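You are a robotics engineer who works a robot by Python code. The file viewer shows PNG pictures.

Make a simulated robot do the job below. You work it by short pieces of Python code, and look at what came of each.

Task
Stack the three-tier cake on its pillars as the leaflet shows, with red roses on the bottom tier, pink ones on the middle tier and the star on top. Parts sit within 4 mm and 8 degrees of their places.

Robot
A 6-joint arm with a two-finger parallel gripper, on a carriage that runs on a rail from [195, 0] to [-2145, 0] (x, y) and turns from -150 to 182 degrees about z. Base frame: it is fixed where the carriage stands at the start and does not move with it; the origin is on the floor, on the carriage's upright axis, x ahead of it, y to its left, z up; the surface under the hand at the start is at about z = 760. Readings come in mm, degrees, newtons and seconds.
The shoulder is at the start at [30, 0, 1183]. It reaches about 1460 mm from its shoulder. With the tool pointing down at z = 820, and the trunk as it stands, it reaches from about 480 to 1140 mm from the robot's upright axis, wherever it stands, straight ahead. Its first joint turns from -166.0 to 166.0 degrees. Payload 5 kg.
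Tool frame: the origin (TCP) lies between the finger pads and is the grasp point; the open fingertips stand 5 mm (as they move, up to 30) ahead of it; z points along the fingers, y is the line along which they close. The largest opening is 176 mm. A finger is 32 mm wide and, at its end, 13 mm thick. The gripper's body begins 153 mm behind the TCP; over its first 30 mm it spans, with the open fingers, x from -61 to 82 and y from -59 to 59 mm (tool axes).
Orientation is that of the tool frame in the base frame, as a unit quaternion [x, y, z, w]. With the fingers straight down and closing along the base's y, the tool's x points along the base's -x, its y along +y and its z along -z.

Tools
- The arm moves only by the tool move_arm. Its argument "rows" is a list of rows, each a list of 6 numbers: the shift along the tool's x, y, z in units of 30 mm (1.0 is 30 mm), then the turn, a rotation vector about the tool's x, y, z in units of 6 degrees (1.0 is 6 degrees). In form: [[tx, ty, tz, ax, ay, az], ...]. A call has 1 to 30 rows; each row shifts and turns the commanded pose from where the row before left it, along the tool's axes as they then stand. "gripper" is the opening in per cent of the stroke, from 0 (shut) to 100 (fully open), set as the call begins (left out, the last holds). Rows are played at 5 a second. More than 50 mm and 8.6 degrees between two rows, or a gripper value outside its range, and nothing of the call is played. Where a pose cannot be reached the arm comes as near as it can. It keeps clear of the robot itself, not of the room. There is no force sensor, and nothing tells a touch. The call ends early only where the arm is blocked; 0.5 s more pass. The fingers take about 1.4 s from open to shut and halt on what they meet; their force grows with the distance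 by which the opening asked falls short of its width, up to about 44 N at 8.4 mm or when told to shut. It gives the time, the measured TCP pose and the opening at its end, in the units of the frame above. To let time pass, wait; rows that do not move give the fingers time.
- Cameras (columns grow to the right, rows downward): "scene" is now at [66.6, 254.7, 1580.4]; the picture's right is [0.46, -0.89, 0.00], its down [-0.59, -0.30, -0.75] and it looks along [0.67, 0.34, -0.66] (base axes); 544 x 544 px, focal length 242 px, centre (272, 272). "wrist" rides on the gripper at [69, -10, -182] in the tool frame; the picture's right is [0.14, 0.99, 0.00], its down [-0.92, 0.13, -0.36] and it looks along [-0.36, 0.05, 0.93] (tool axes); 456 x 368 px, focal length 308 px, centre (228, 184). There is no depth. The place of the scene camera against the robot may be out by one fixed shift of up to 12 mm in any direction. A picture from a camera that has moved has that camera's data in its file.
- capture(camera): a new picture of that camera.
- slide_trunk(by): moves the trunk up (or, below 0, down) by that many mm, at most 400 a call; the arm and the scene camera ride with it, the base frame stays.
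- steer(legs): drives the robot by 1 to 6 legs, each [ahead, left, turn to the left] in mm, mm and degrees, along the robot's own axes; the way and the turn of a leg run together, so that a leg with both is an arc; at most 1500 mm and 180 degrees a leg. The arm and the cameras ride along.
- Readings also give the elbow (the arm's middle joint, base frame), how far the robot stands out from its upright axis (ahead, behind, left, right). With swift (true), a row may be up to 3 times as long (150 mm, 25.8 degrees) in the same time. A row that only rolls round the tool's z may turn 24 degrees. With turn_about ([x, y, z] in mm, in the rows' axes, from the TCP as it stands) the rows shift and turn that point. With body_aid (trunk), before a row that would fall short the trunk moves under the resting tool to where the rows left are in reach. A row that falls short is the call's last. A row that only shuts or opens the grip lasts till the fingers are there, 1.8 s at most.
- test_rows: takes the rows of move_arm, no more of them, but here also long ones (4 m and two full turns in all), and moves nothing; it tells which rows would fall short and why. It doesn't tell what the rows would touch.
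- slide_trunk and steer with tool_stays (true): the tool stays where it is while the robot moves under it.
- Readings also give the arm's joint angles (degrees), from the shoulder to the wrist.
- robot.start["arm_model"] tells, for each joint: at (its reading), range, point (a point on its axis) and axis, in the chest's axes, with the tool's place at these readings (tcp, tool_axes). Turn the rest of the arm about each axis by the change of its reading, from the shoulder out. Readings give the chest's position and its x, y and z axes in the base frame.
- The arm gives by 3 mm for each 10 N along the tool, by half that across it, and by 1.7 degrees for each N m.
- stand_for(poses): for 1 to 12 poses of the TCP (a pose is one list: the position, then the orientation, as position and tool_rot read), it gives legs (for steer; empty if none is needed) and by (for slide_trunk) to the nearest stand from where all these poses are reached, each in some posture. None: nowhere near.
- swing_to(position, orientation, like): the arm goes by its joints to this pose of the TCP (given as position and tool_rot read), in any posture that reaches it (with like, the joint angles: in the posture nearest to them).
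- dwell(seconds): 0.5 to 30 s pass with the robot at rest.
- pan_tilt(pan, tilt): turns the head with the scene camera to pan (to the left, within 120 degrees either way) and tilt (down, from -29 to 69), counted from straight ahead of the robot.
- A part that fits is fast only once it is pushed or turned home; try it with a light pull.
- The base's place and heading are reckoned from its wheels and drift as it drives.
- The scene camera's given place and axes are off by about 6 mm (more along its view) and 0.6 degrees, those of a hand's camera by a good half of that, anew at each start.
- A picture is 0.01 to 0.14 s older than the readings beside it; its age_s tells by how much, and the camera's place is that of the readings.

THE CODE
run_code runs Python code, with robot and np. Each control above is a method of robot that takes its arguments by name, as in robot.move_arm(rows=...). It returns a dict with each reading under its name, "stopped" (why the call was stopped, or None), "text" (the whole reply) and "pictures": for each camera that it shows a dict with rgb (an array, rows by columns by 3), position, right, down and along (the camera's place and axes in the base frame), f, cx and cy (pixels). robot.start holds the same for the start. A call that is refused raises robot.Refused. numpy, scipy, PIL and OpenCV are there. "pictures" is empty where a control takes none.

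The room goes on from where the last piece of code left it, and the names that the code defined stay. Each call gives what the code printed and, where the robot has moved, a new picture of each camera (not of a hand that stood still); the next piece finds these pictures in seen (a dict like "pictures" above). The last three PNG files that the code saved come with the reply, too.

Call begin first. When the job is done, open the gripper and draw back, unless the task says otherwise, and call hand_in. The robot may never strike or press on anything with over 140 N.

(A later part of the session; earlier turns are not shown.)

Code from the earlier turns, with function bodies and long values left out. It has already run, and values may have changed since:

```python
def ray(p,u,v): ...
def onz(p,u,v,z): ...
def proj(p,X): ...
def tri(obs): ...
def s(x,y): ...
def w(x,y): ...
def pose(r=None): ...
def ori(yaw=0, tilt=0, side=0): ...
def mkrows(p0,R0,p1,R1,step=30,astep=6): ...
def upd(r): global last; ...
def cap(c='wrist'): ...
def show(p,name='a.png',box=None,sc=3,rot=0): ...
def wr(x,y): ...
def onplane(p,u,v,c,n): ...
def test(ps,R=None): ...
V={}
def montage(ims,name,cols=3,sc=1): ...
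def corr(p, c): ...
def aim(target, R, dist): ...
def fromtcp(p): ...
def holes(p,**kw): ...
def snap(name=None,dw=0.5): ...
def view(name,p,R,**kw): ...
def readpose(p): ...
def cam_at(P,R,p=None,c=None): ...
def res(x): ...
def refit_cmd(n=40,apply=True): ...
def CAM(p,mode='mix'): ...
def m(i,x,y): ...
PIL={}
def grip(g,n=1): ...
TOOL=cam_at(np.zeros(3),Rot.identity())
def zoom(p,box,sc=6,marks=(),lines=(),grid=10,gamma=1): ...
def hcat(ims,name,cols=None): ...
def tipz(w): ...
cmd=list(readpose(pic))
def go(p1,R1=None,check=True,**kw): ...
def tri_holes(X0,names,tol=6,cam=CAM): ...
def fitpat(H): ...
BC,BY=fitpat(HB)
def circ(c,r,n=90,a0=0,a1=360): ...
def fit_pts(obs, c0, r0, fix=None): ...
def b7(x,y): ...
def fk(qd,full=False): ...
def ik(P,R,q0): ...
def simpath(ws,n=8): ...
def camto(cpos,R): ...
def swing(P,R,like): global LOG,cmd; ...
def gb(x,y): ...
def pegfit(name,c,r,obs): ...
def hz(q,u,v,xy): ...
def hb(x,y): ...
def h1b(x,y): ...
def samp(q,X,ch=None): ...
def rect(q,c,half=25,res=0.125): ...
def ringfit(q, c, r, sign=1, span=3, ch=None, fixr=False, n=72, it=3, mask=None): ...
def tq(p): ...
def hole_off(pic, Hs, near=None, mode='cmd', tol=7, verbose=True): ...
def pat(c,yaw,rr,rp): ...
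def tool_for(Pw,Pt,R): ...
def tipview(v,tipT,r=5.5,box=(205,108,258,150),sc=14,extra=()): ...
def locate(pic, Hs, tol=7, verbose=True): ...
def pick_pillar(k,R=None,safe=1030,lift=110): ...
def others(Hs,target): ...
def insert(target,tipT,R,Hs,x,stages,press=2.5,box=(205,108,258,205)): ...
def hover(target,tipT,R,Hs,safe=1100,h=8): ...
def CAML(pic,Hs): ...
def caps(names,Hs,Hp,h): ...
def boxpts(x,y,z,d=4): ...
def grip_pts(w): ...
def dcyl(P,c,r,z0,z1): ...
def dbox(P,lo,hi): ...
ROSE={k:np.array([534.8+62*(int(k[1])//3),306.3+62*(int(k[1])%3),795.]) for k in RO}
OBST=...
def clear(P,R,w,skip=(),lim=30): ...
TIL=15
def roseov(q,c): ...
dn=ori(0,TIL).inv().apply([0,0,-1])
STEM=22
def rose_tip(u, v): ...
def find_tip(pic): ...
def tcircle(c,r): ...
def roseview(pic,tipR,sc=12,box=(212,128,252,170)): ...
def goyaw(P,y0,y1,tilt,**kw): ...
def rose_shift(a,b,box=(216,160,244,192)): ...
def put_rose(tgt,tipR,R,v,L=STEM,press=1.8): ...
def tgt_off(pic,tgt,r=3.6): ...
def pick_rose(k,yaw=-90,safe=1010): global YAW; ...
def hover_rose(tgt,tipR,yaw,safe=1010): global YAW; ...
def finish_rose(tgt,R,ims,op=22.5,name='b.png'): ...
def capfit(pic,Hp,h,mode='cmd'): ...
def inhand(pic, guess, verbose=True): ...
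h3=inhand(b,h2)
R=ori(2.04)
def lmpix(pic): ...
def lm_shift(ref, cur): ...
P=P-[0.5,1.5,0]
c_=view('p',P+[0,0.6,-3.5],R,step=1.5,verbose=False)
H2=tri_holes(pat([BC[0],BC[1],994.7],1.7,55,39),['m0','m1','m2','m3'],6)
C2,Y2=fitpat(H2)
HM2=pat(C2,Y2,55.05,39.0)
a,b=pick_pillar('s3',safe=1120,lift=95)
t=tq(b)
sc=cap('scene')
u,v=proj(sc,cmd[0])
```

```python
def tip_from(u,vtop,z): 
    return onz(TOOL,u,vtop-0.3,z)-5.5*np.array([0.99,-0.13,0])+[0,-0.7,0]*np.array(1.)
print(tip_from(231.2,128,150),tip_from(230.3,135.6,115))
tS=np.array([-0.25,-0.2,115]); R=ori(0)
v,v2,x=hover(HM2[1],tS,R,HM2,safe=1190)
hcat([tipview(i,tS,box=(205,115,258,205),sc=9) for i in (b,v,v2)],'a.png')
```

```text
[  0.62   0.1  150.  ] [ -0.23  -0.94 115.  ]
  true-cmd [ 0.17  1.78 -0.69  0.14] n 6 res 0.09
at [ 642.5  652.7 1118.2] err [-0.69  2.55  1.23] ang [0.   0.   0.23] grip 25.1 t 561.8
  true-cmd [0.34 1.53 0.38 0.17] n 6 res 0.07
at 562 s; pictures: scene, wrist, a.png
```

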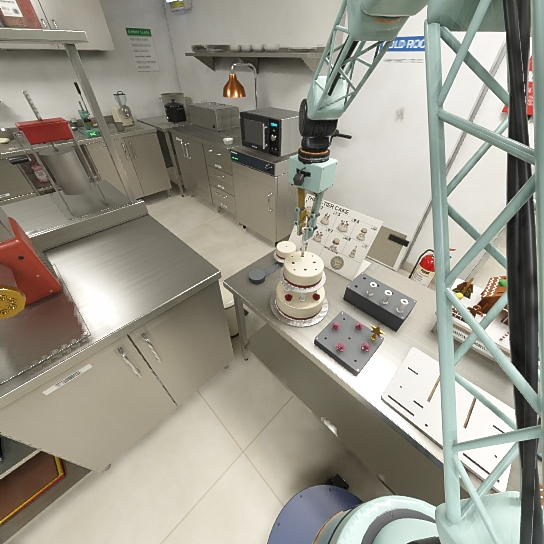

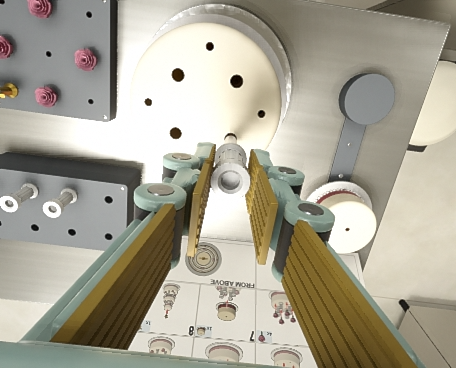

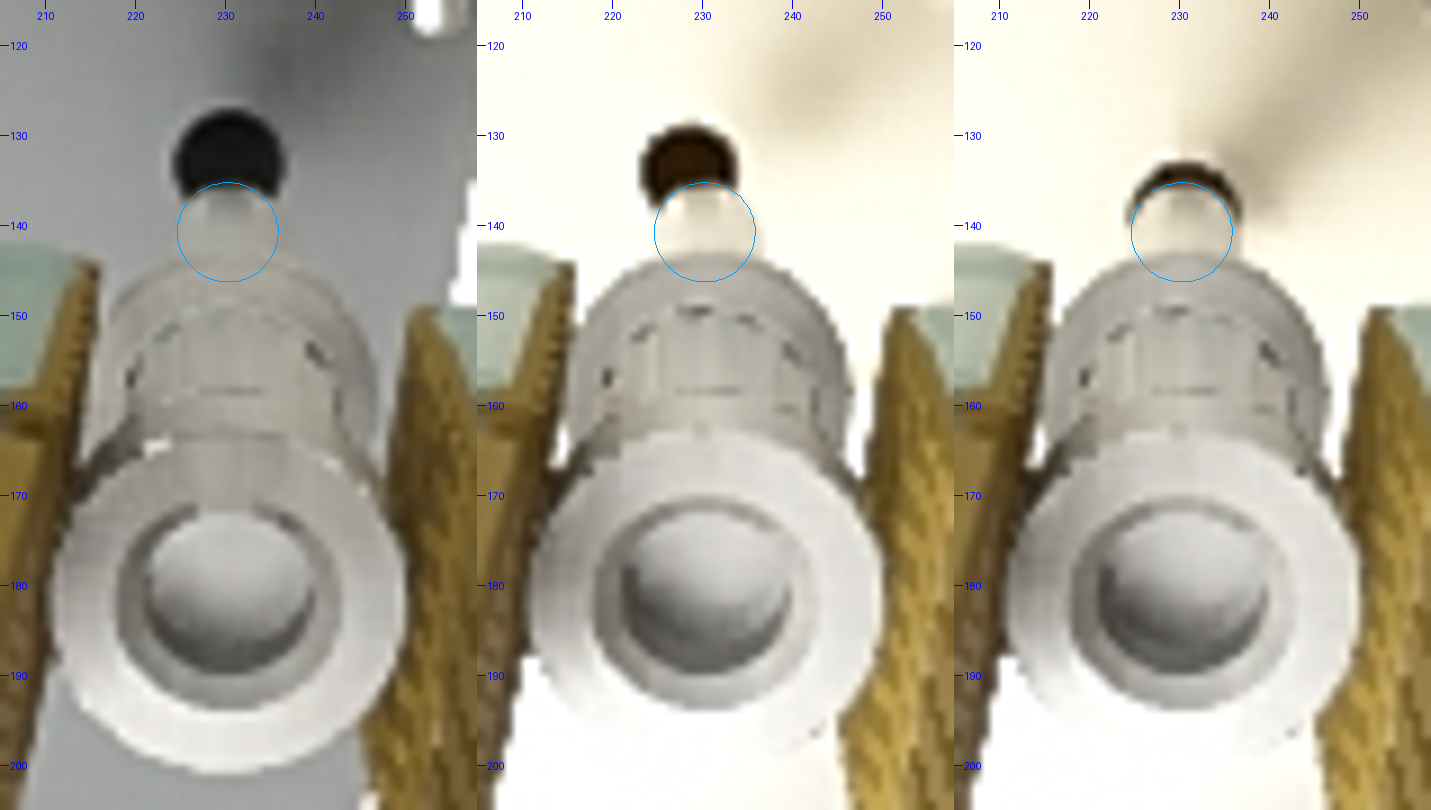

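```python
def tip_from(u,vtop,z): return onz(TOOL,u,vtop-0.3,z)-np.array([5.47,-0.7,0])
def fin_pillar(ok,ims,lag,R,tS):
    hcat([tipview(i,tS,box=(205,115,258,205),sc=4) for i in ims],'b.png')
    rl=readpose(ims[-1])[0][2]-ims[-1]['cp'][2]-np.mean([readpose(i)[0][2]-i['cp'][2] for i in ims[:4]]); print('read lag',rl)
    if not ok or (rl<1 and (lag is None or lag<1.2)): raise RuntimeError('not seated?')
    go(cmd[0]+[0,0,2],step=3,verbose=False); grip(23,2); go(cmd[0]+[0,0,35],R,step=8,verbose=False); view('p',cmd[0]+[0,0,35],R,step=15)
ST=[3,-4,-12,-35,-54,-60]
ok,ims,lag=insert(HM2[1],tS,R,HM2,x,ST); fin_pillar(ok,ims,lag,R,tS)
a,b=pick_pillar('s2',safe=1120,lift=95)
v,v2,x=hover(HM2[7],tS,R,HM2,safe=1190)
hcat([tipview(i,tS,box=(205,115,258,205),sc=9) for i in (b,v,v2)],'a.png')
```

```text
3 lag [ 0.47  0.03 -0.96] read [-0.06  2.38 -0.13]
-4 lag [-0.21  0.07 -0.85] read [ 0.54  2.37 -0.06]
-12 lag [-0.26  0.1  -1.29] read [ 0.18  1.58 -0.5 ]
-35 lag [ 0.01  0.11 -0.99] read [ 0.35  2.41 -0.78]
-54 lag [ 0.11  0.03 -1.57] read [ 0.46  1.45 -0.44]
-60 lag [ 0.09 -0.    1.45] read [0.53 2.28 1.94]
press lag [0.1  0.01 3.93] read [0.59 2.34 4.39]
read lag 4.760788353668772
at [ 643.   652.3 1118.4] err [0.46 1.93 0.31] ang [0.   0.   0.23] grip 40.0 t 576.7
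socket [-0.33 -2.2   0.  ] 8.04 0.09 72 outer [-0.31 -2.23  0.  ] 0.19 72
grip 25.1
at [804.9 412.6 992.3] err [-0.26  1.71  0.3 ] ang [ 0.   -0.11  0.23] grip 25.1 t 588.3
  true-cmd [-0.76  2.16 -1.16  0.12] n 5 res 0.11
at [ 645.   597.3 1117. ] err [-0.93  2.65  0.03] ang [-0.11  0.    0.11] grip 25.1 t 595.5
  true-cmd [-0.35  2.24 -0.41  0.16] n 5 res 0.05
at 596 s; pictures: scene, wrist, b.png, a.png
```

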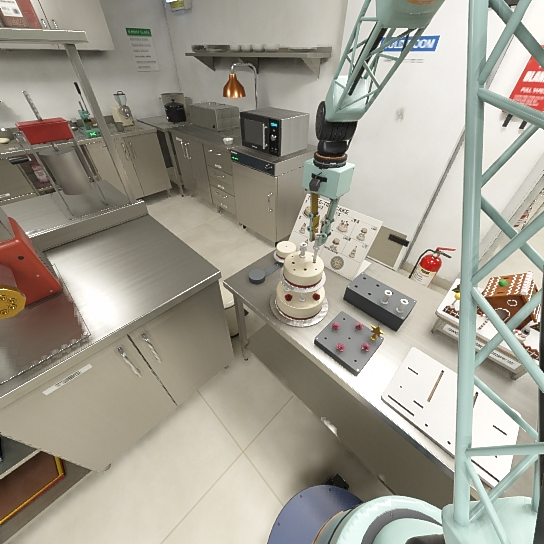

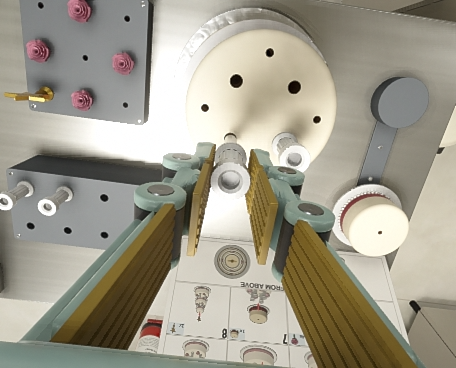

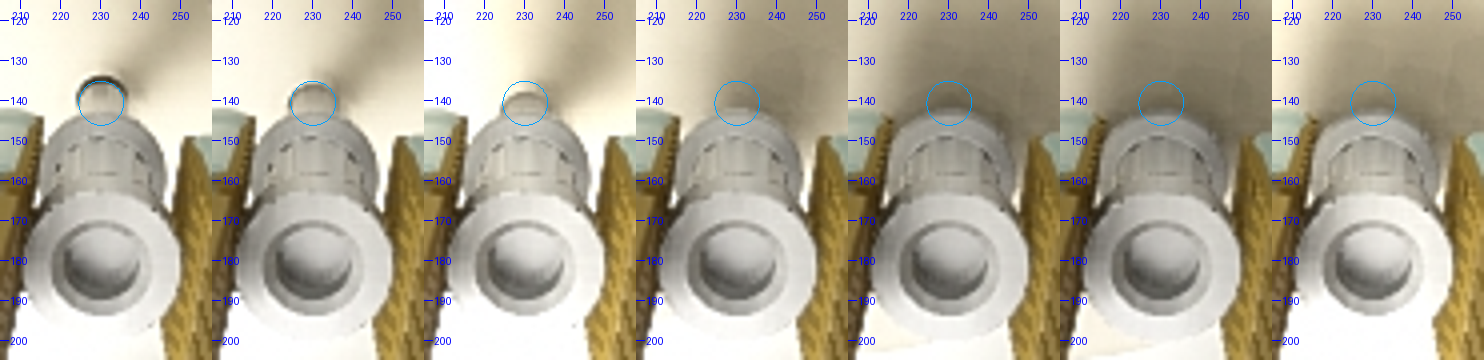

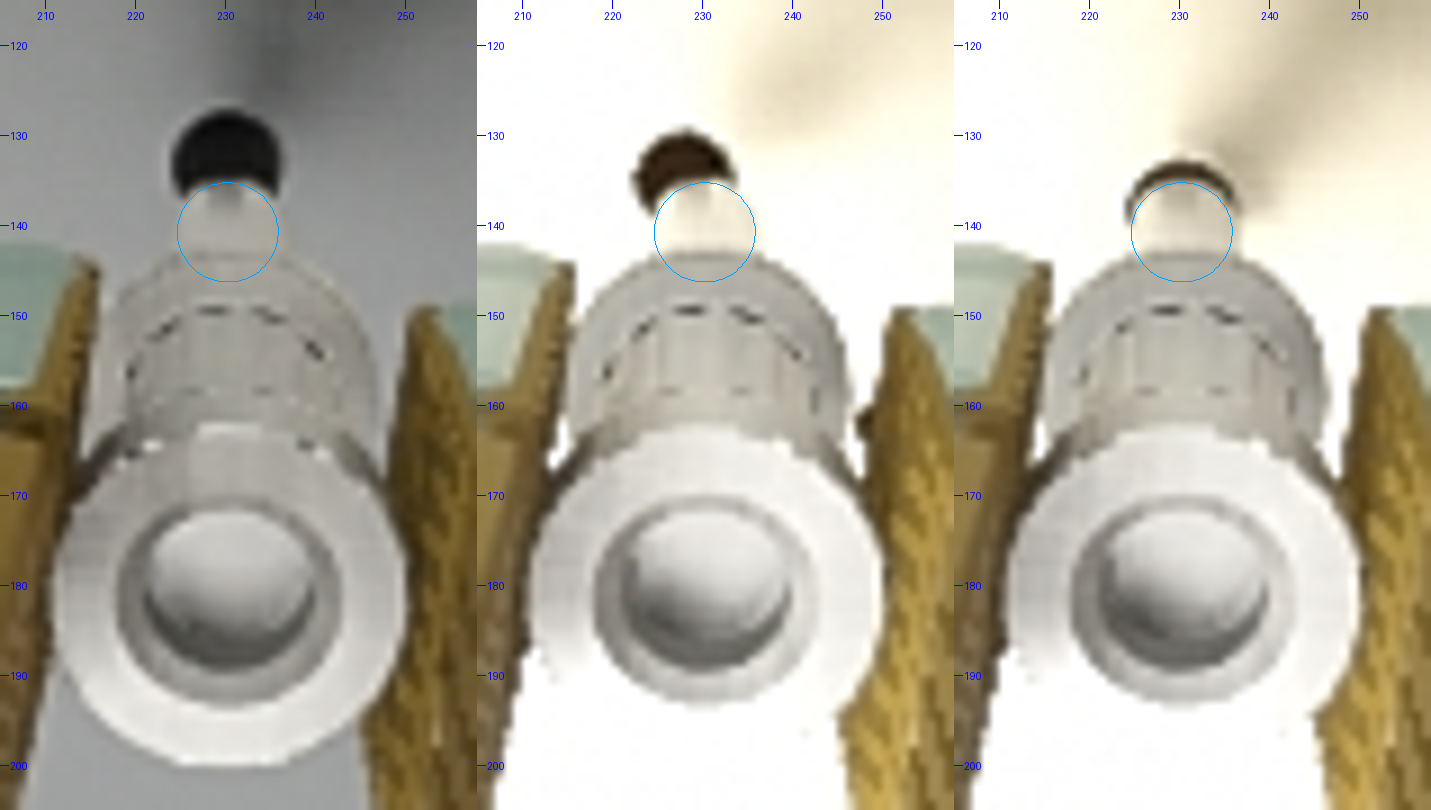

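```python
ST=[3,-4,-12,-35,-53,-59]
ok,ims,lag=insert(HM2[7],tS,R,HM2,x,ST); fin_pillar(ok,ims,lag,R,tS)
refit_cmd(n=25)
a,b=pick_pillar('s1',safe=1120,lift=95)
v,v2,x=hover(HM2[3],tS,R,HM2,safe=1190)
hcat([tipview(i,tS,box=(205,115,258,205),sc=9) for i in (b,v,v2)],'a.png')
```

```text
3 lag [ 0.28 -0.08 -0.53] read [-0.02  2.85 -0.64]
-4 lag [-0.33  0.23 -0.75] read [-0.11  3.23 -0.55]
-12 lag [-0.29  0.24 -0.19] read [-0.06  2.93 -0.24]
-35 lag [ 0.09 -0.02 -0.49] read [ 0.18  3.11 -0.77]
-53 lag [ 0.07  0.01 -0.43] read [-0.48  1.66 -0.03]
-59 lag [0.22 0.18 0.76] read [-0.32  3.26  0.54]
press lag [0.24 0.21 3.18] read [-0.31  3.27  3.04]
read lag 3.5930731565899805
at [ 644.4  596.6 1120.8] err [-0.84  1.96  0.92] ang [0.   0.   0.23] grip 39.9 t 610.4
G [-0.11  2.39  0.24 -0.02  0.01  0.15] res [0.57 0.69 1.2  0.08 0.03 0.03]
socket [ 0.7  -0.04  0.  ] 8.02 0.09 72 outer [ 0.76 -0.04  0.  ] 0.21 72
grip 25.2
at [804.7 351.6 991.8] err [-1.15  0.3  -0.2 ] ang [ 0.    0.   -0.11] grip 25.2 t 621.7
  true-cmd [ 0.47  0.12 -1.17 -0.12] n 3 res 0.05
at [ 588.2  650.6 1117.2] err [0.44 0.6  0.23] ang [ 0.   -0.11 -0.11] grip 25.2 t 629.9
  true-cmd [ 0.82  0.25 -0.78 -0.19] n 3 res 0.07
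at 630 s; pictures: scene, wrist, b.png, a.png
```

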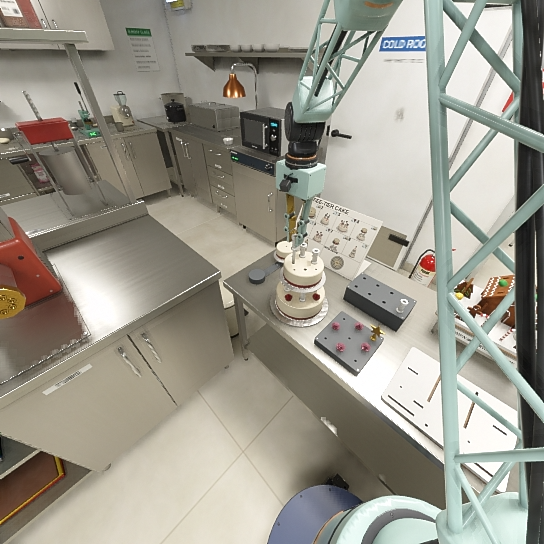

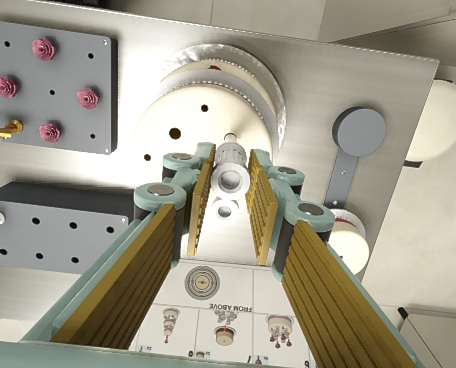

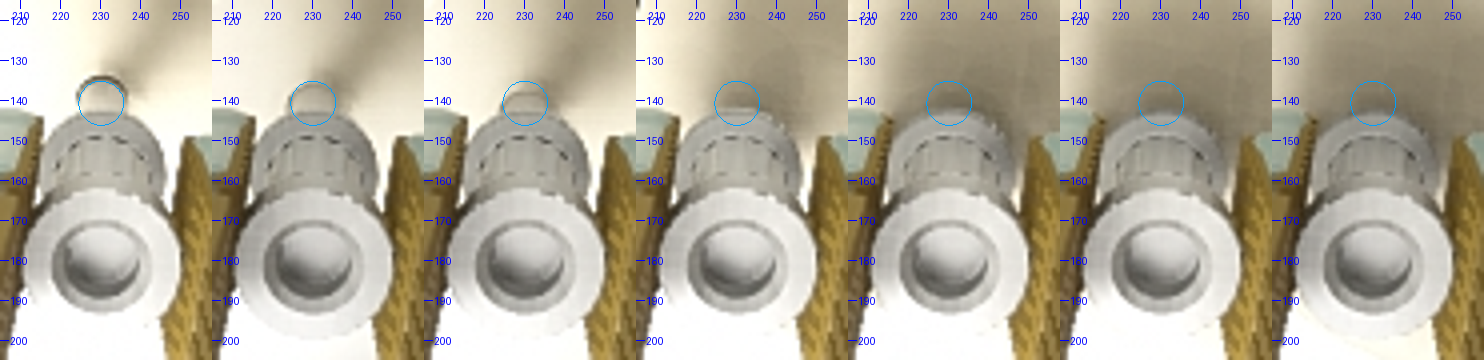

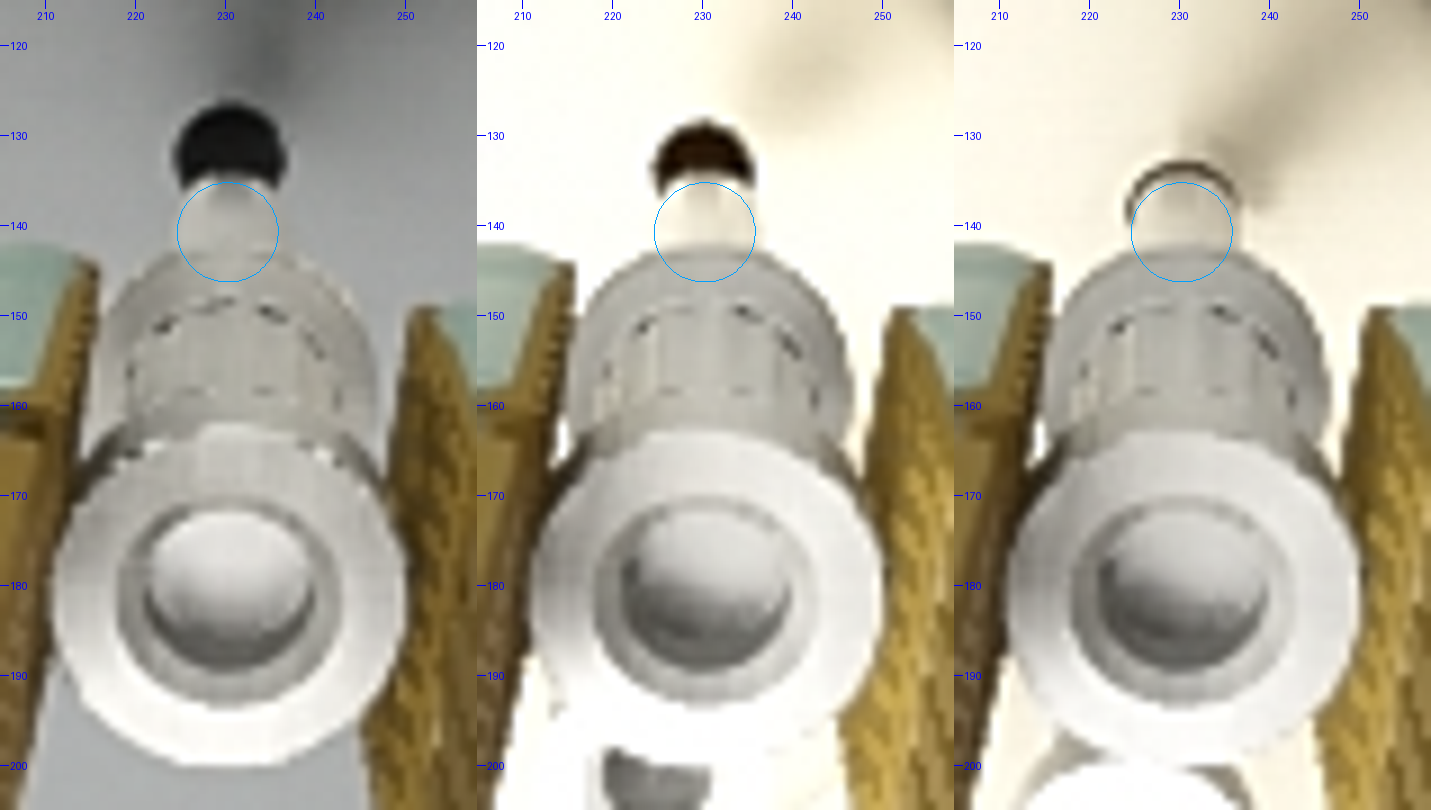

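```python
tS=np.array([0.5,0.0,115])
ok,ims,lag=insert(HM2[3],tS,R,HM2,x,ST); fin_pillar(ok,ims,lag,R,tS)
a,b=pick_pillar('s0',safe=1120,lift=95)
v,v2,x=hover(HM2[5],tS,R,HM2,safe=1190)
hcat([tipview(i,tS,box=(205,115,258,205),sc=9) for i in (b,v,v2)],'a.png')
for i in (v,v2): print(ringfit(CAM(i,'cmd'),HM2[5],6,sign=-1,span=2.5,fixr=True,mask=lambda a:(a>110)&(a<250))[0]-HM2[5]); hole_off(i,HM2[[2,4]])
```

```text
3 lag [-0.43  0.28  0.11] read [-0.3   1.04 -1.14]
-4 lag [ 0.29 -0.32 -0.56] read [ 0.16  0.48 -0.82]
-12 lag [ 0.15  0.06 -0.  ] read [ 0.16  0.25 -0.87]
-35 lag [ 0.01 -0.07  0.11] read [-0.9   0.6  -0.08]
-53 lag [-0.13  0.24  0.25] read [0.15 1.43 0.06]
-59 lag [-0.12  0.19  1.38] read [1.34 1.28 0.5 ]
press lag [-0.13  0.19  3.82] read [0.65 1.02 2.92]
read lag 3.6468891485932318
at [ 589.3  649.6 1119.5] err [ 0.7   0.21 -0.75] ang [ 0.   -0.11 -0.11] grip 40.4 t 645.3
socket [-1.25 -1.67  0.  ] 7.93 0.09 72 outer [-1.12 -1.69  0.  ] 0.19 72
grip 25.2
at [805.7 289.1 992.3] err [2.03 1.03 0.3 ] ang [ 0.   -0.11 -0.11] grip 25.2 t 657.4
too few holes
at [ 591.9  594.6 1116.8] err [ 1.1  -0.2  -0.17] ang [ 0.   -0.11  0.  ] grip 25.2 t 665.4
too few holes
[-0.   -0.38  0.  ]
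hole offsets [(1, [-0.4, -0.19])]
[-1.02  0.24  0.  ]
hole offsets [(1, [-1.31, 0.21])]
at 666 s; pictures: scene, wrist, b.png, a.png
```

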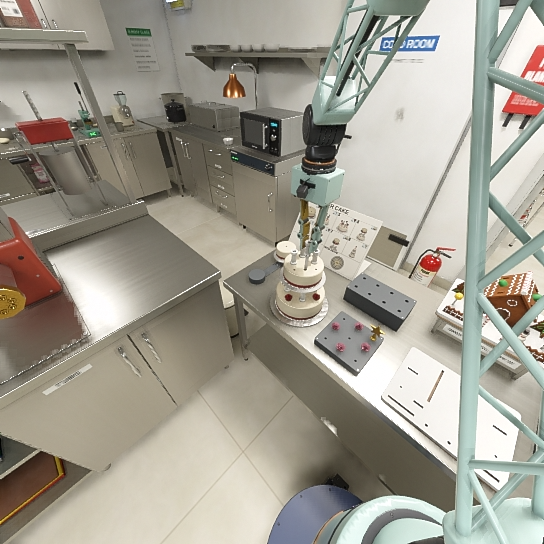

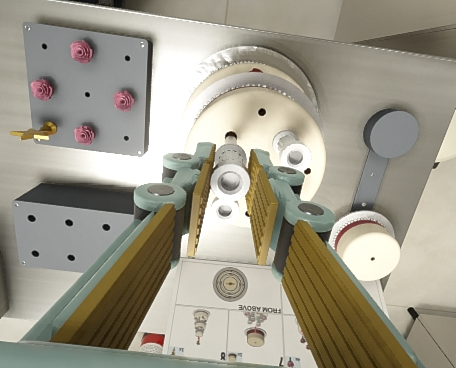

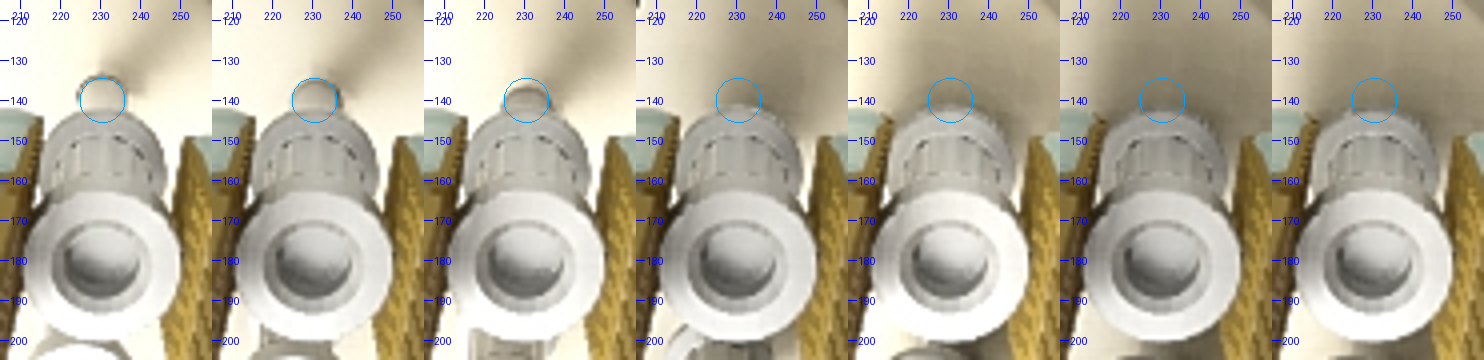

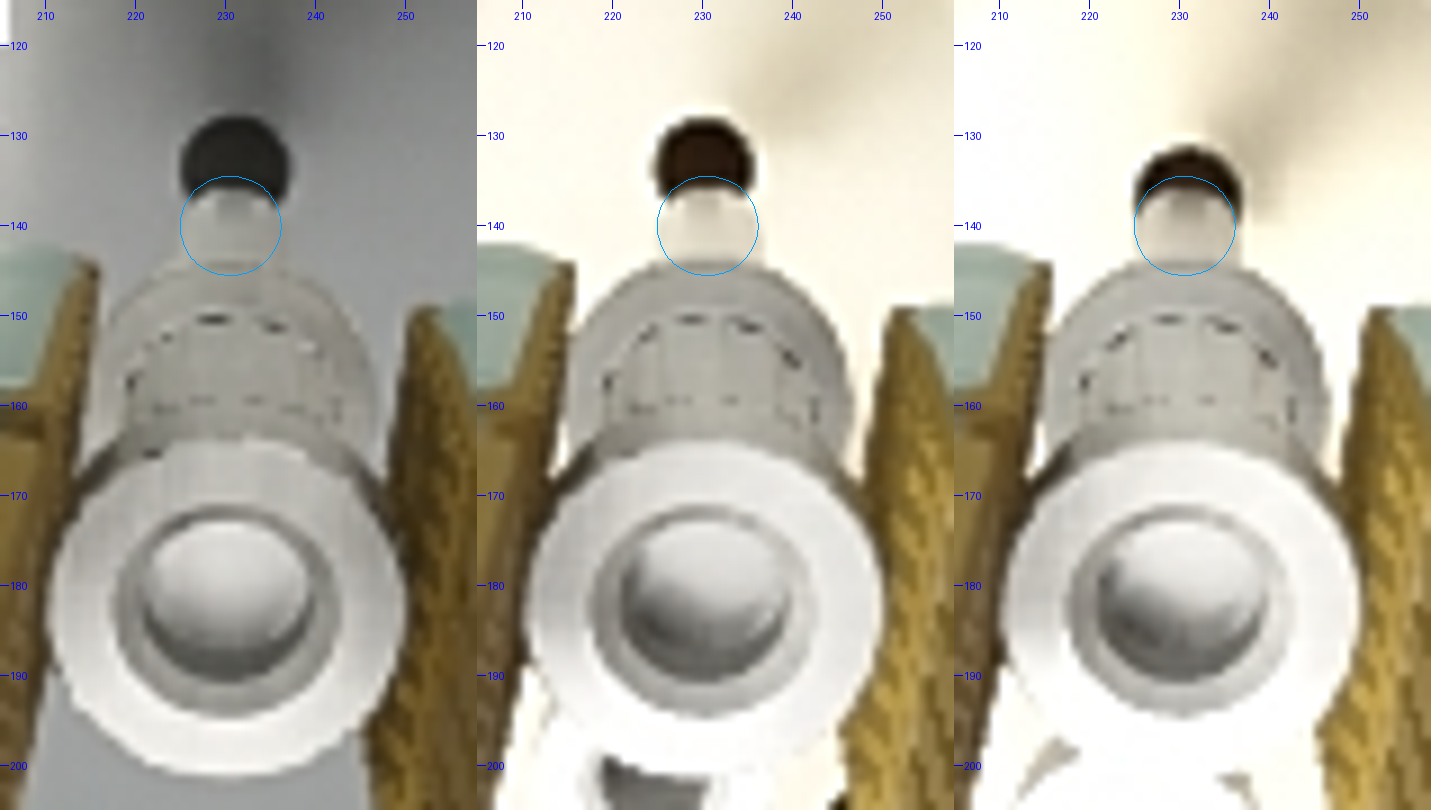

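```python
tS=np.array([-0.6,-0.2,115])
ok,ims,lag=insert(HM2[5],tS,R,HM2[[4]],np.array([0.9,0,-0.6]),ST); 
for i in ims: hole_off(i,HM2[[4]])
fin_pillar(ok,ims,lag,R,tS)
grip(70); view('n0',[605,624,1120],ori(0)); q=CAML(V['n0'],HM2[::2])
zoom(q,(120,40,340,260),5,grid=0,lines=[proj(q,circ(X+[0,0,h],13)) for X in HM2[1::2] for h in (0,55)]).save('a.png')
```

```text
too few holes
3 lag None read [ 1.21  1.3  -0.99]
too few holes
-4 lag None read [ 1.    0.27 -0.67]
too few holes
-12 lag None read [ 0.74  0.62 -0.65]
too few holes
-35 lag None read [ 0.34  0.56 -0.36]
too few holes
-53 lag None read [-0.27 -0.22 -0.66]
too few holes
-59 lag None read [0.54 0.27 1.34]
too few holes
press lag None read [0.63 0.42 3.79]
hole offsets [(0, [-1.11, -0.75])]
hole offsets [(0, [-0.61, 0.09])]
hole offsets [(0, [-0.61, 0.08])]
hole offsets [(0, [-0.65, 0.02])]
hole offsets [(0, [-0.36, -0.04])]
hole offsets [(0, [-0.44, -0.26])]
hole offsets [(0, [-0.9, -0.68])]
read lag 4.452544476593232
at [ 590.8  595.9 1120.1] err [2.   0.9  0.03] ang [-0.34 -0.11 -0.11] grip 39.8 t 680.6
at [ 606.5  626.1 1120.1] err [1.5 2.1 0.1] ang [-0.46  0.11 -0.11] grip 122.9 t 683.1
  true-cmd [ 1.24  0.03 -1.14  0.04] n 4 res 0.11
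at 684 s; pictures: scene, wrist, b.png, a.png
```

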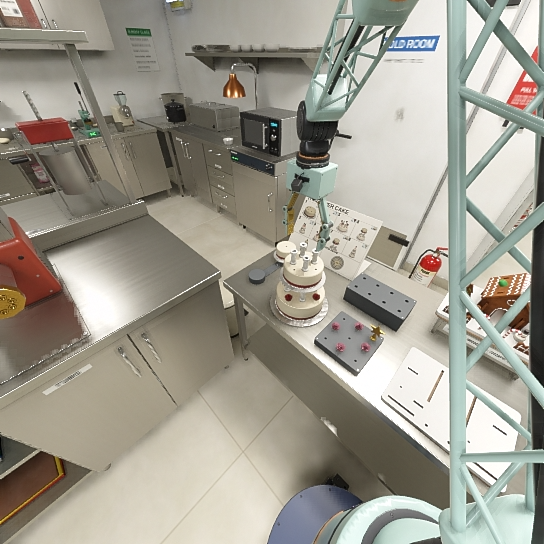

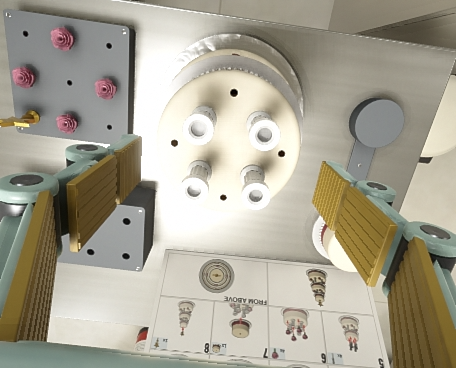

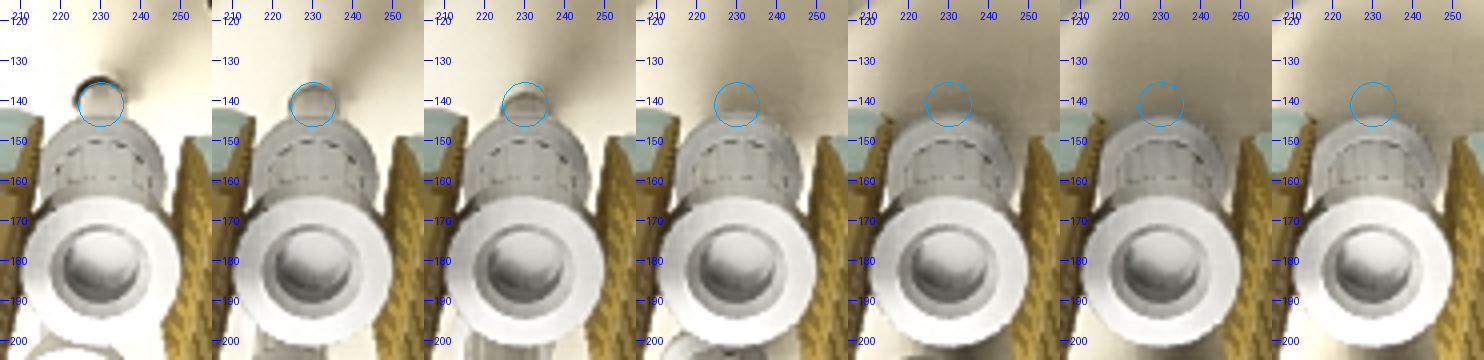

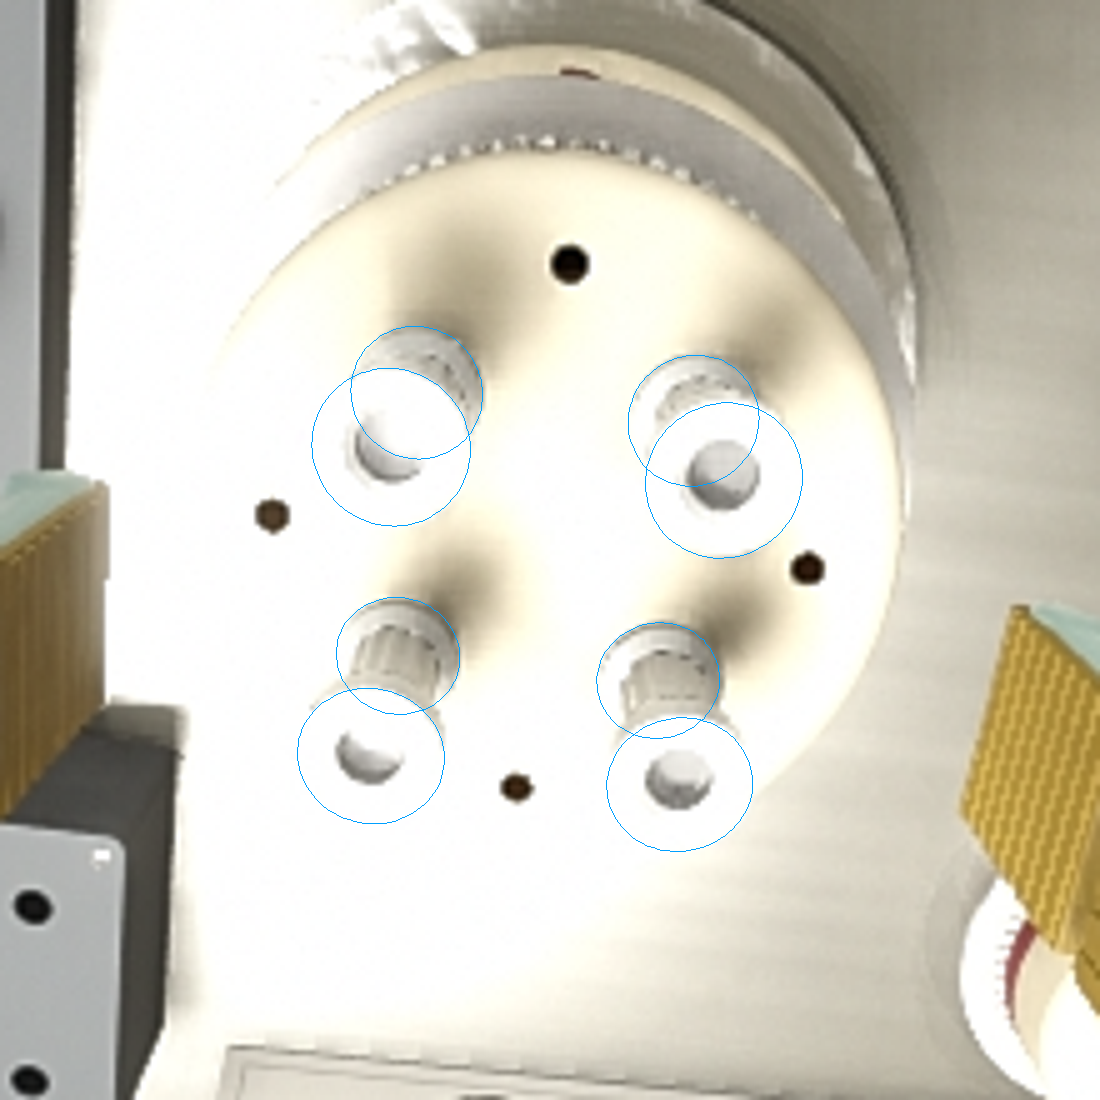

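```python
for k in ('s0','s1','s2','s3'): OBST.pop(k,None)
for j in (1,3,5,7): OBST[f'S{j}']=(lambda P,j=j:np.minimum(np.minimum(dcyl(P,HM2[j],13,1036,1049.5),dcyl(P,HM2[j],9,994,1049)),dcyl(P,HM2[j],13,994,1001)))
def clearpath(P,R,w,up,skip=(),lim=25):
    d={}
    for h in np.linspace(0,up,int(up/6)+1):
        for k,v in clear(P+[0,0,h],R,w,skip,lim).items(): d[k]=min(d.get(k,99),v)
    return d
for x0,z0 in ((-5.5,26),(-7,26.3),(-8,26.5)):
    T=np.array([x0,-0.6,z0]); R=ori(1.9,TIL)
    print(x0,clearpath(tool_for(HM2[4]+[0,0,12],T,R),R,29,70),clearpath(tool_for(HM2[4]+[0,0,12],T,R),R,39,70))
T=np.array([-7.5,-0.6,26.4])
for k in ('p1','p3','p5','p7'):
    for yaw in (-90,180,90):
        R=ori(yaw,TIL); print(k,yaw,clearpath(tool_for(ROSE[k]+[0,0,12],T,R),R,48,120,skip=[k]))
```

```text
-5.5 {'cake2': 4.1, 'S3': 3.7, 'S5': 3.7} {'cake2': 3.5, 'S3': 3.6, 'S5': 3.6}
-7 {'cake2': 4.1, 'S3': 5.2, 'S5': 5.2} {'cake2': 3.8, 'S3': 5.1, 'S5': 5.1}
-8 {'cake2': 4.4, 'S3': 6.3, 'S5': 6.3} {'cake2': 4.1, 'S3': 6.1, 'S5': 6.1}
p1 -90 {'tray': 3.0, 'p5': 17.3, 'cake2': 21.1}
p1 180 {'tray': 3.0, 'p3': 17.3, 'p5': 17.5}
p1 90 {'tray': 3.0, 'p3': 17.5}
p3 -90 {'tray': 3.0, 'star': 3.6, 'p1': 17.5, 'p7': 17.3}
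p3 180 {'tray': 3.0, 'star': 8.4, 'p7': 17.5}
p3 90 {'tray': 3.0, 'star': 4.8}
p5 -90 {'tray': 3.0, 'cake2': -20.8, 'S5': -5.3, 'S7': -8.3}
p5 180 {'tray': 3.0, 'p7': 17.3}
p5 90 {'tray': 3.0, 'p1': 17.3, 'p7': 17.5}
p7 -90 {'tray': 3.0, 'p5': 17.5, 'cake2': 21.2}
p7 180 {'tray': 3.0, 'star': -4.8}
p7 90 {'tray': 3.0, 'star': 18.2, 'p3': 17.3}
at 684 s; pictures: none, as the robot has not moved
```

```python
roseT=T.copy()
R=ori(-90,TIL); print(clearpath(tool_for(ROSE['p7']+[0,0,12],T,R),R,48,300,skip=['p7']))
go([620,560,1135],ori(0,TIL),verbose=False); YAW=0
print(proj(TOOL,roseT+dn*(12+STEM)))
a3,b,c1,c2,ft=pick_rose('p7',yaw=-90,safe=1135)
tipR=rose_tip(ft[0]-0.3,ft[1]+0.6); print(tipR); tgt=HM2[2]
R,v=hover_rose(tgt,tipR,-88.1,safe=1135)
hcat([roseview(i,tipR,6,(203,120,258,205)) for i in (a3,b,c1,c2,v)],'a.png')
```

```text
{'tray': 3.0, 'p5': 17.5, 'cake2': 21.2}
[230.44 154.85]
clear {'tray': 3.0, 'p5': 17.5, 'cake2': 21.2}
bias [-0.01  0.71  0.02]
w 27.8
at [659.7 382.4 889.6] err [ 0.29  0.52 -0.95] ang [-0.19 -0.28 -0.29] grip 27.8 t 699.9
tip px (np.float64(230.1315789473684), np.float64(155.0), 21) tray hole off [-0.28 -1.64  0.  ] lift [ 0.  0. 35.]
[ 0.55 -1.   59.44]
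clear {'cake2': 4.1, 'S1': 7.8, 'S3': 7.8}
at [ 616.4  694.4 1080.5] err [ 0.75  1.24 -1.03] ang [-0.11 -0.27 -0.23] grip 27.8 t 707.9
off [-2.07 -2.01  0.  ] tip px (np.float64(230.35714285714286), np.float64(156.0), 14)
at 708 s; pictures: scene, wrist, a.png
```

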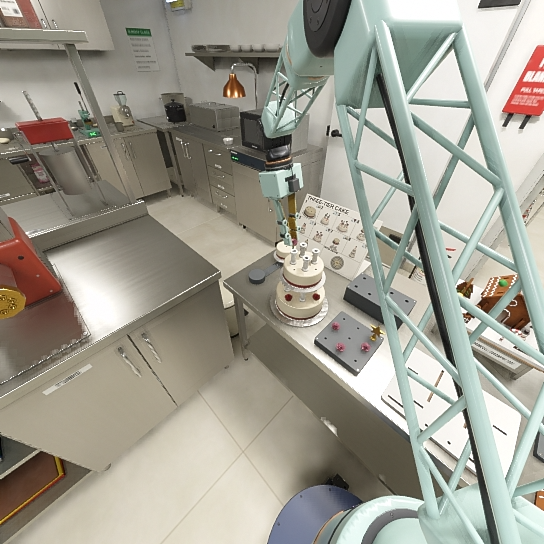

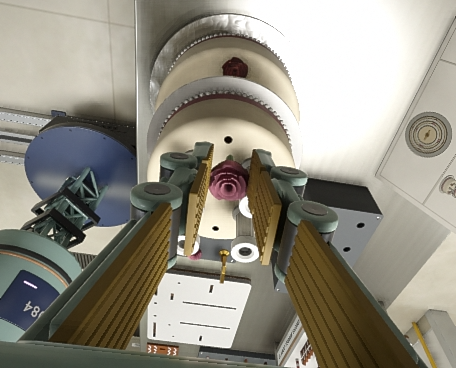

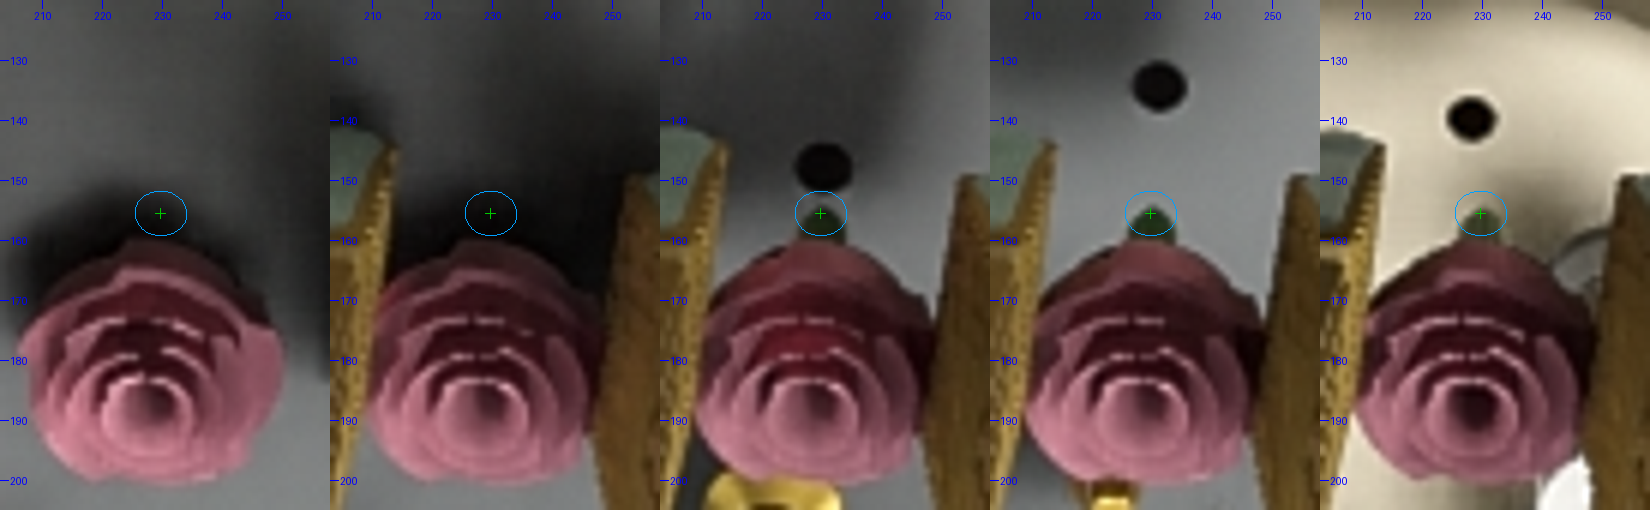

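```python
tipR=rose_tip(230.0,155.5)
ok,ims=put_rose(tgt,tipR,R,v,press=2.6)
if ok:
    finish_rose(tgt,R,ims,op=22)
    refit_cmd(n=14)
    a3,b,c1,c2,ft=pick_rose('p5',yaw=180,safe=1135)
    tipR=rose_tip(ft[0]-0.2,ft[1]+0.6); print(tipR); tgt=HM2[0]
    R,v=hover_rose(tgt,tipR,181.9,safe=1135)
    hcat([roseview(i,tipR,6,(203,120,258,205)) for i in (a3,b,c1,c2,v)],'a.png')
```

```text
offsets [-2.07 -2.01  0.  ] [-1.06 -2.65  0.  ]
2 lag [ 0.01  1.85 -2.63] slip (array([0., 0.]), 0.97) 27.8
-5 lag [ 0.47  1.37 -1.47] slip (array([0.  , 0.25]), 0.82) 27.8
-13 lag [ 0.74  1.73 -1.54] slip (array([0.  , 0.25]), 0.8) 27.8
-21 lag [ 0.01  1.74 -0.68] slip (array([0.  , 0.25]), 0.74) 27.8
-24.6 lag [0.66 2.01 2.96] slip (array([0.  , 0.25]), 0.75) 27.8
after release (array([0., 1.]), 0.7)
at [ 613.8  693.7 1084.1] err [-0.16  2.99  0.17] ang [-0.03 -0.17 -0.08] grip 38.5 t 721.5
G [ 0.34  1.4  -0.88 -0.12 -0.17 -0.17] res [0.37 0.27 1.28 0.12 0.1  0.08]
clear {'tray': 3.0}
bias [-0.54  0.49 -1.34]
w 28.2
at [611.  428.5 890.9] err [-0.25 -0.86 -0.6 ] ang [0.13 0.29 0.1 ] grip 28.2 t 743.6
tip px (np.float64(230.72727272727272), np.float64(152.0), 38) tray hole off [ 0.49 -0.34  0.  ] lift [ 0.  0. 35.]
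[ 3.32 -0.81 58.7 ]
clear {'cake2': 3.3, 'S1': 5.7, 'S7': 5.7}
at [ 684.5  624.6 1080.6] err [ 0.52 -0.06 -0.93] ang [ 0.09  0.4  -0.29] grip 28.2 t 749.6
off [-1.63  0.43  0.  ] tip px (np.float64(230.5), np.float64(153.0), 28)
at 750 s; pictures: scene, wrist, b.png, a.png
```

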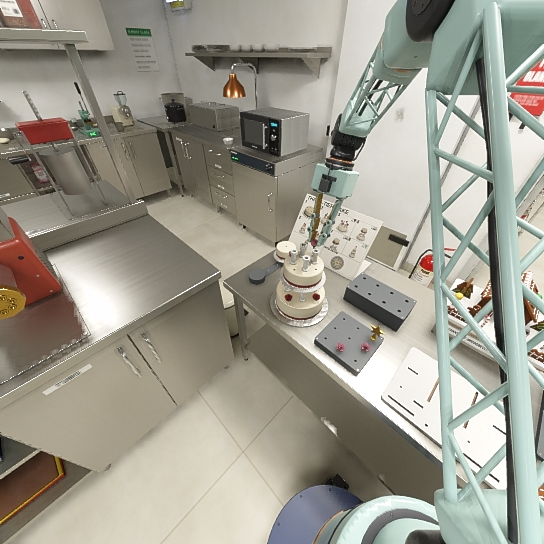

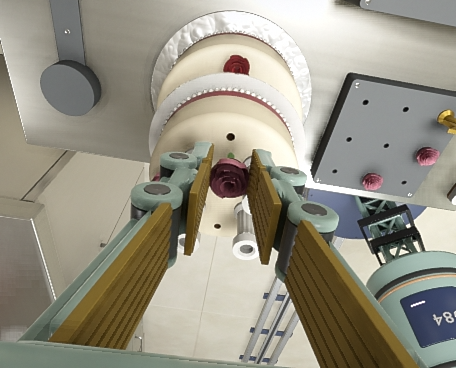

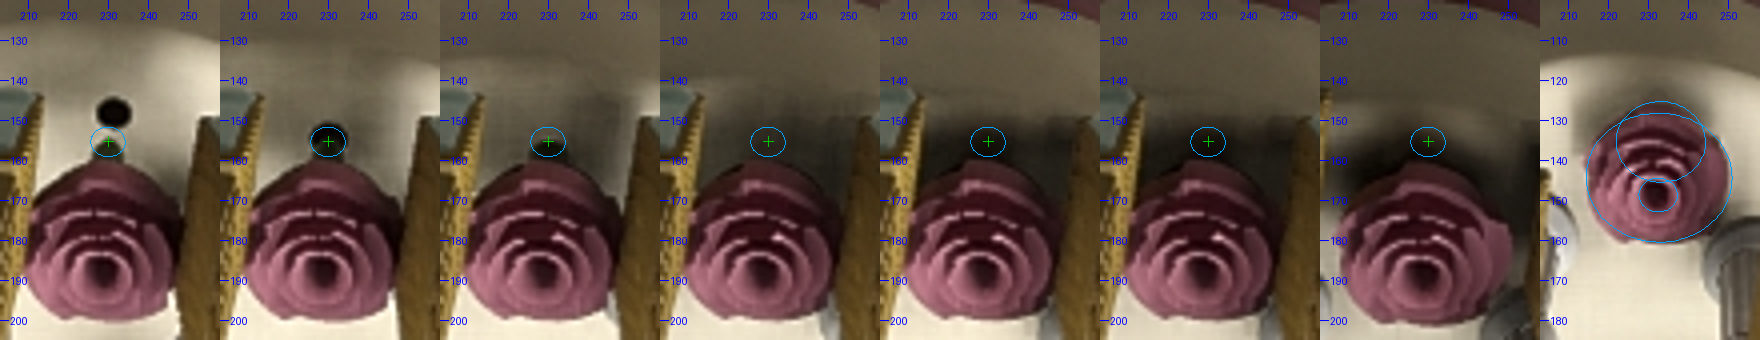

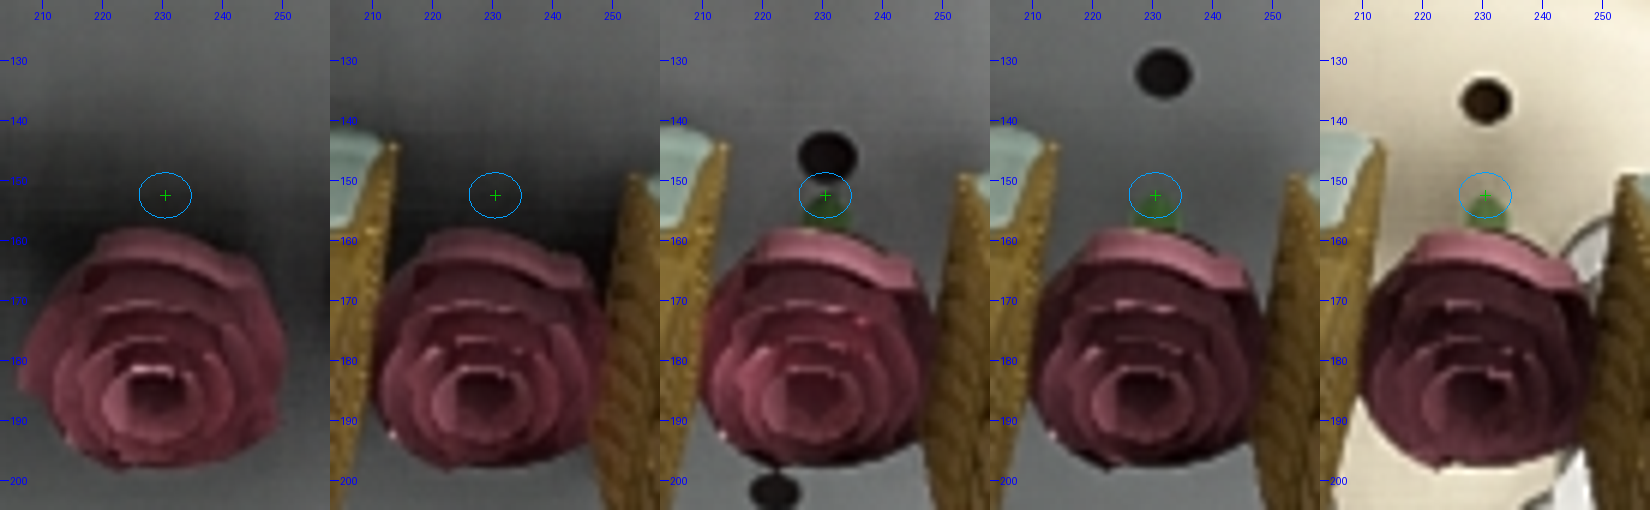

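```python
tipR=rose_tip(230.4,153.5); print(tipR)
ok,ims=put_rose(tgt,tipR,R,v,press=2.0)
if ok:
    finish_rose(tgt,R,ims,op=22)
    a3,b,c1,c2,ft=pick_rose('p1',yaw=180,safe=1135)
    tipR=rose_tip(ft[0]-0.2,ft[1]+1.4); print(tipR); tgt=HM2[6]
    R,v=hover_rose(tgt,tipR,91.9,safe=1135)
    hcat([roseview(i,tipR,6,(203,120,258,205)) for i in (a3,b,c1,c2,v)],'a.png')
```

```text
[ 2.5  -0.8  58.92]
offsets [-1.63  0.43  0.  ] [-1.41  0.48  0.  ]
2 lag [-0.24  0.1  -0.91] slip (array([0., 0.]), 0.97) 28.2
-5 lag [ 0.28 -0.06 -1.14] slip (array([0., 0.]), 0.94) 28.2
-13 lag [ 0.37  0.18 -1.54] slip (array([0., 0.]), 0.9) 28.2
-21 lag [0.62 1.06 0.28] slip (array([0.25, 0.  ]), 0.87) 28.2
-24.0 lag [1.37 0.36 3.34] slip (array([0.25, 0.  ]), 0.88) 28.2
after release (array([0. , 1.5]), 0.76)
at [ 684.9  625.6 1083.5] err [ 1.6   0.45 -1.03] ang [ 0.11  0.29 -0.18] grip 38.8 t 762.7
clear {'tray': 3.0, 'p3': 17.3}
bias [ 0.98 -0.44 -1.57]
w 27.9
at [549.1 369.6 890.4] err [ 0.91  1.59 -1.26] ang [ 0.23  0.29 -0.03] grip 27.9 t 778.7
hole fit poor [ 0.06 -0.93  0.  ] 4.237723654261638 0.09133782713967165 72
tip px (np.float64(230.72727272727272), np.float64(152.0), 37) tray hole off None lift [ 0.  0. 35.]
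[ 2.61 -0.71 58.89]
clear {'cake2': 3.4, 'S5': 6.2, 'S7': 6.2}
at [ 618.4  555.3 1079.5] err [-0.07 -0.2  -2.03] ang [-0.05  0.37  0.27] grip 27.9 t 785.9
off [-0.46  2.69  0.  ] tip px (np.float64(230.88095238095238), np.float64(153.0), 26)
at 786 s; pictures: scene, wrist, b.png, a.png
```

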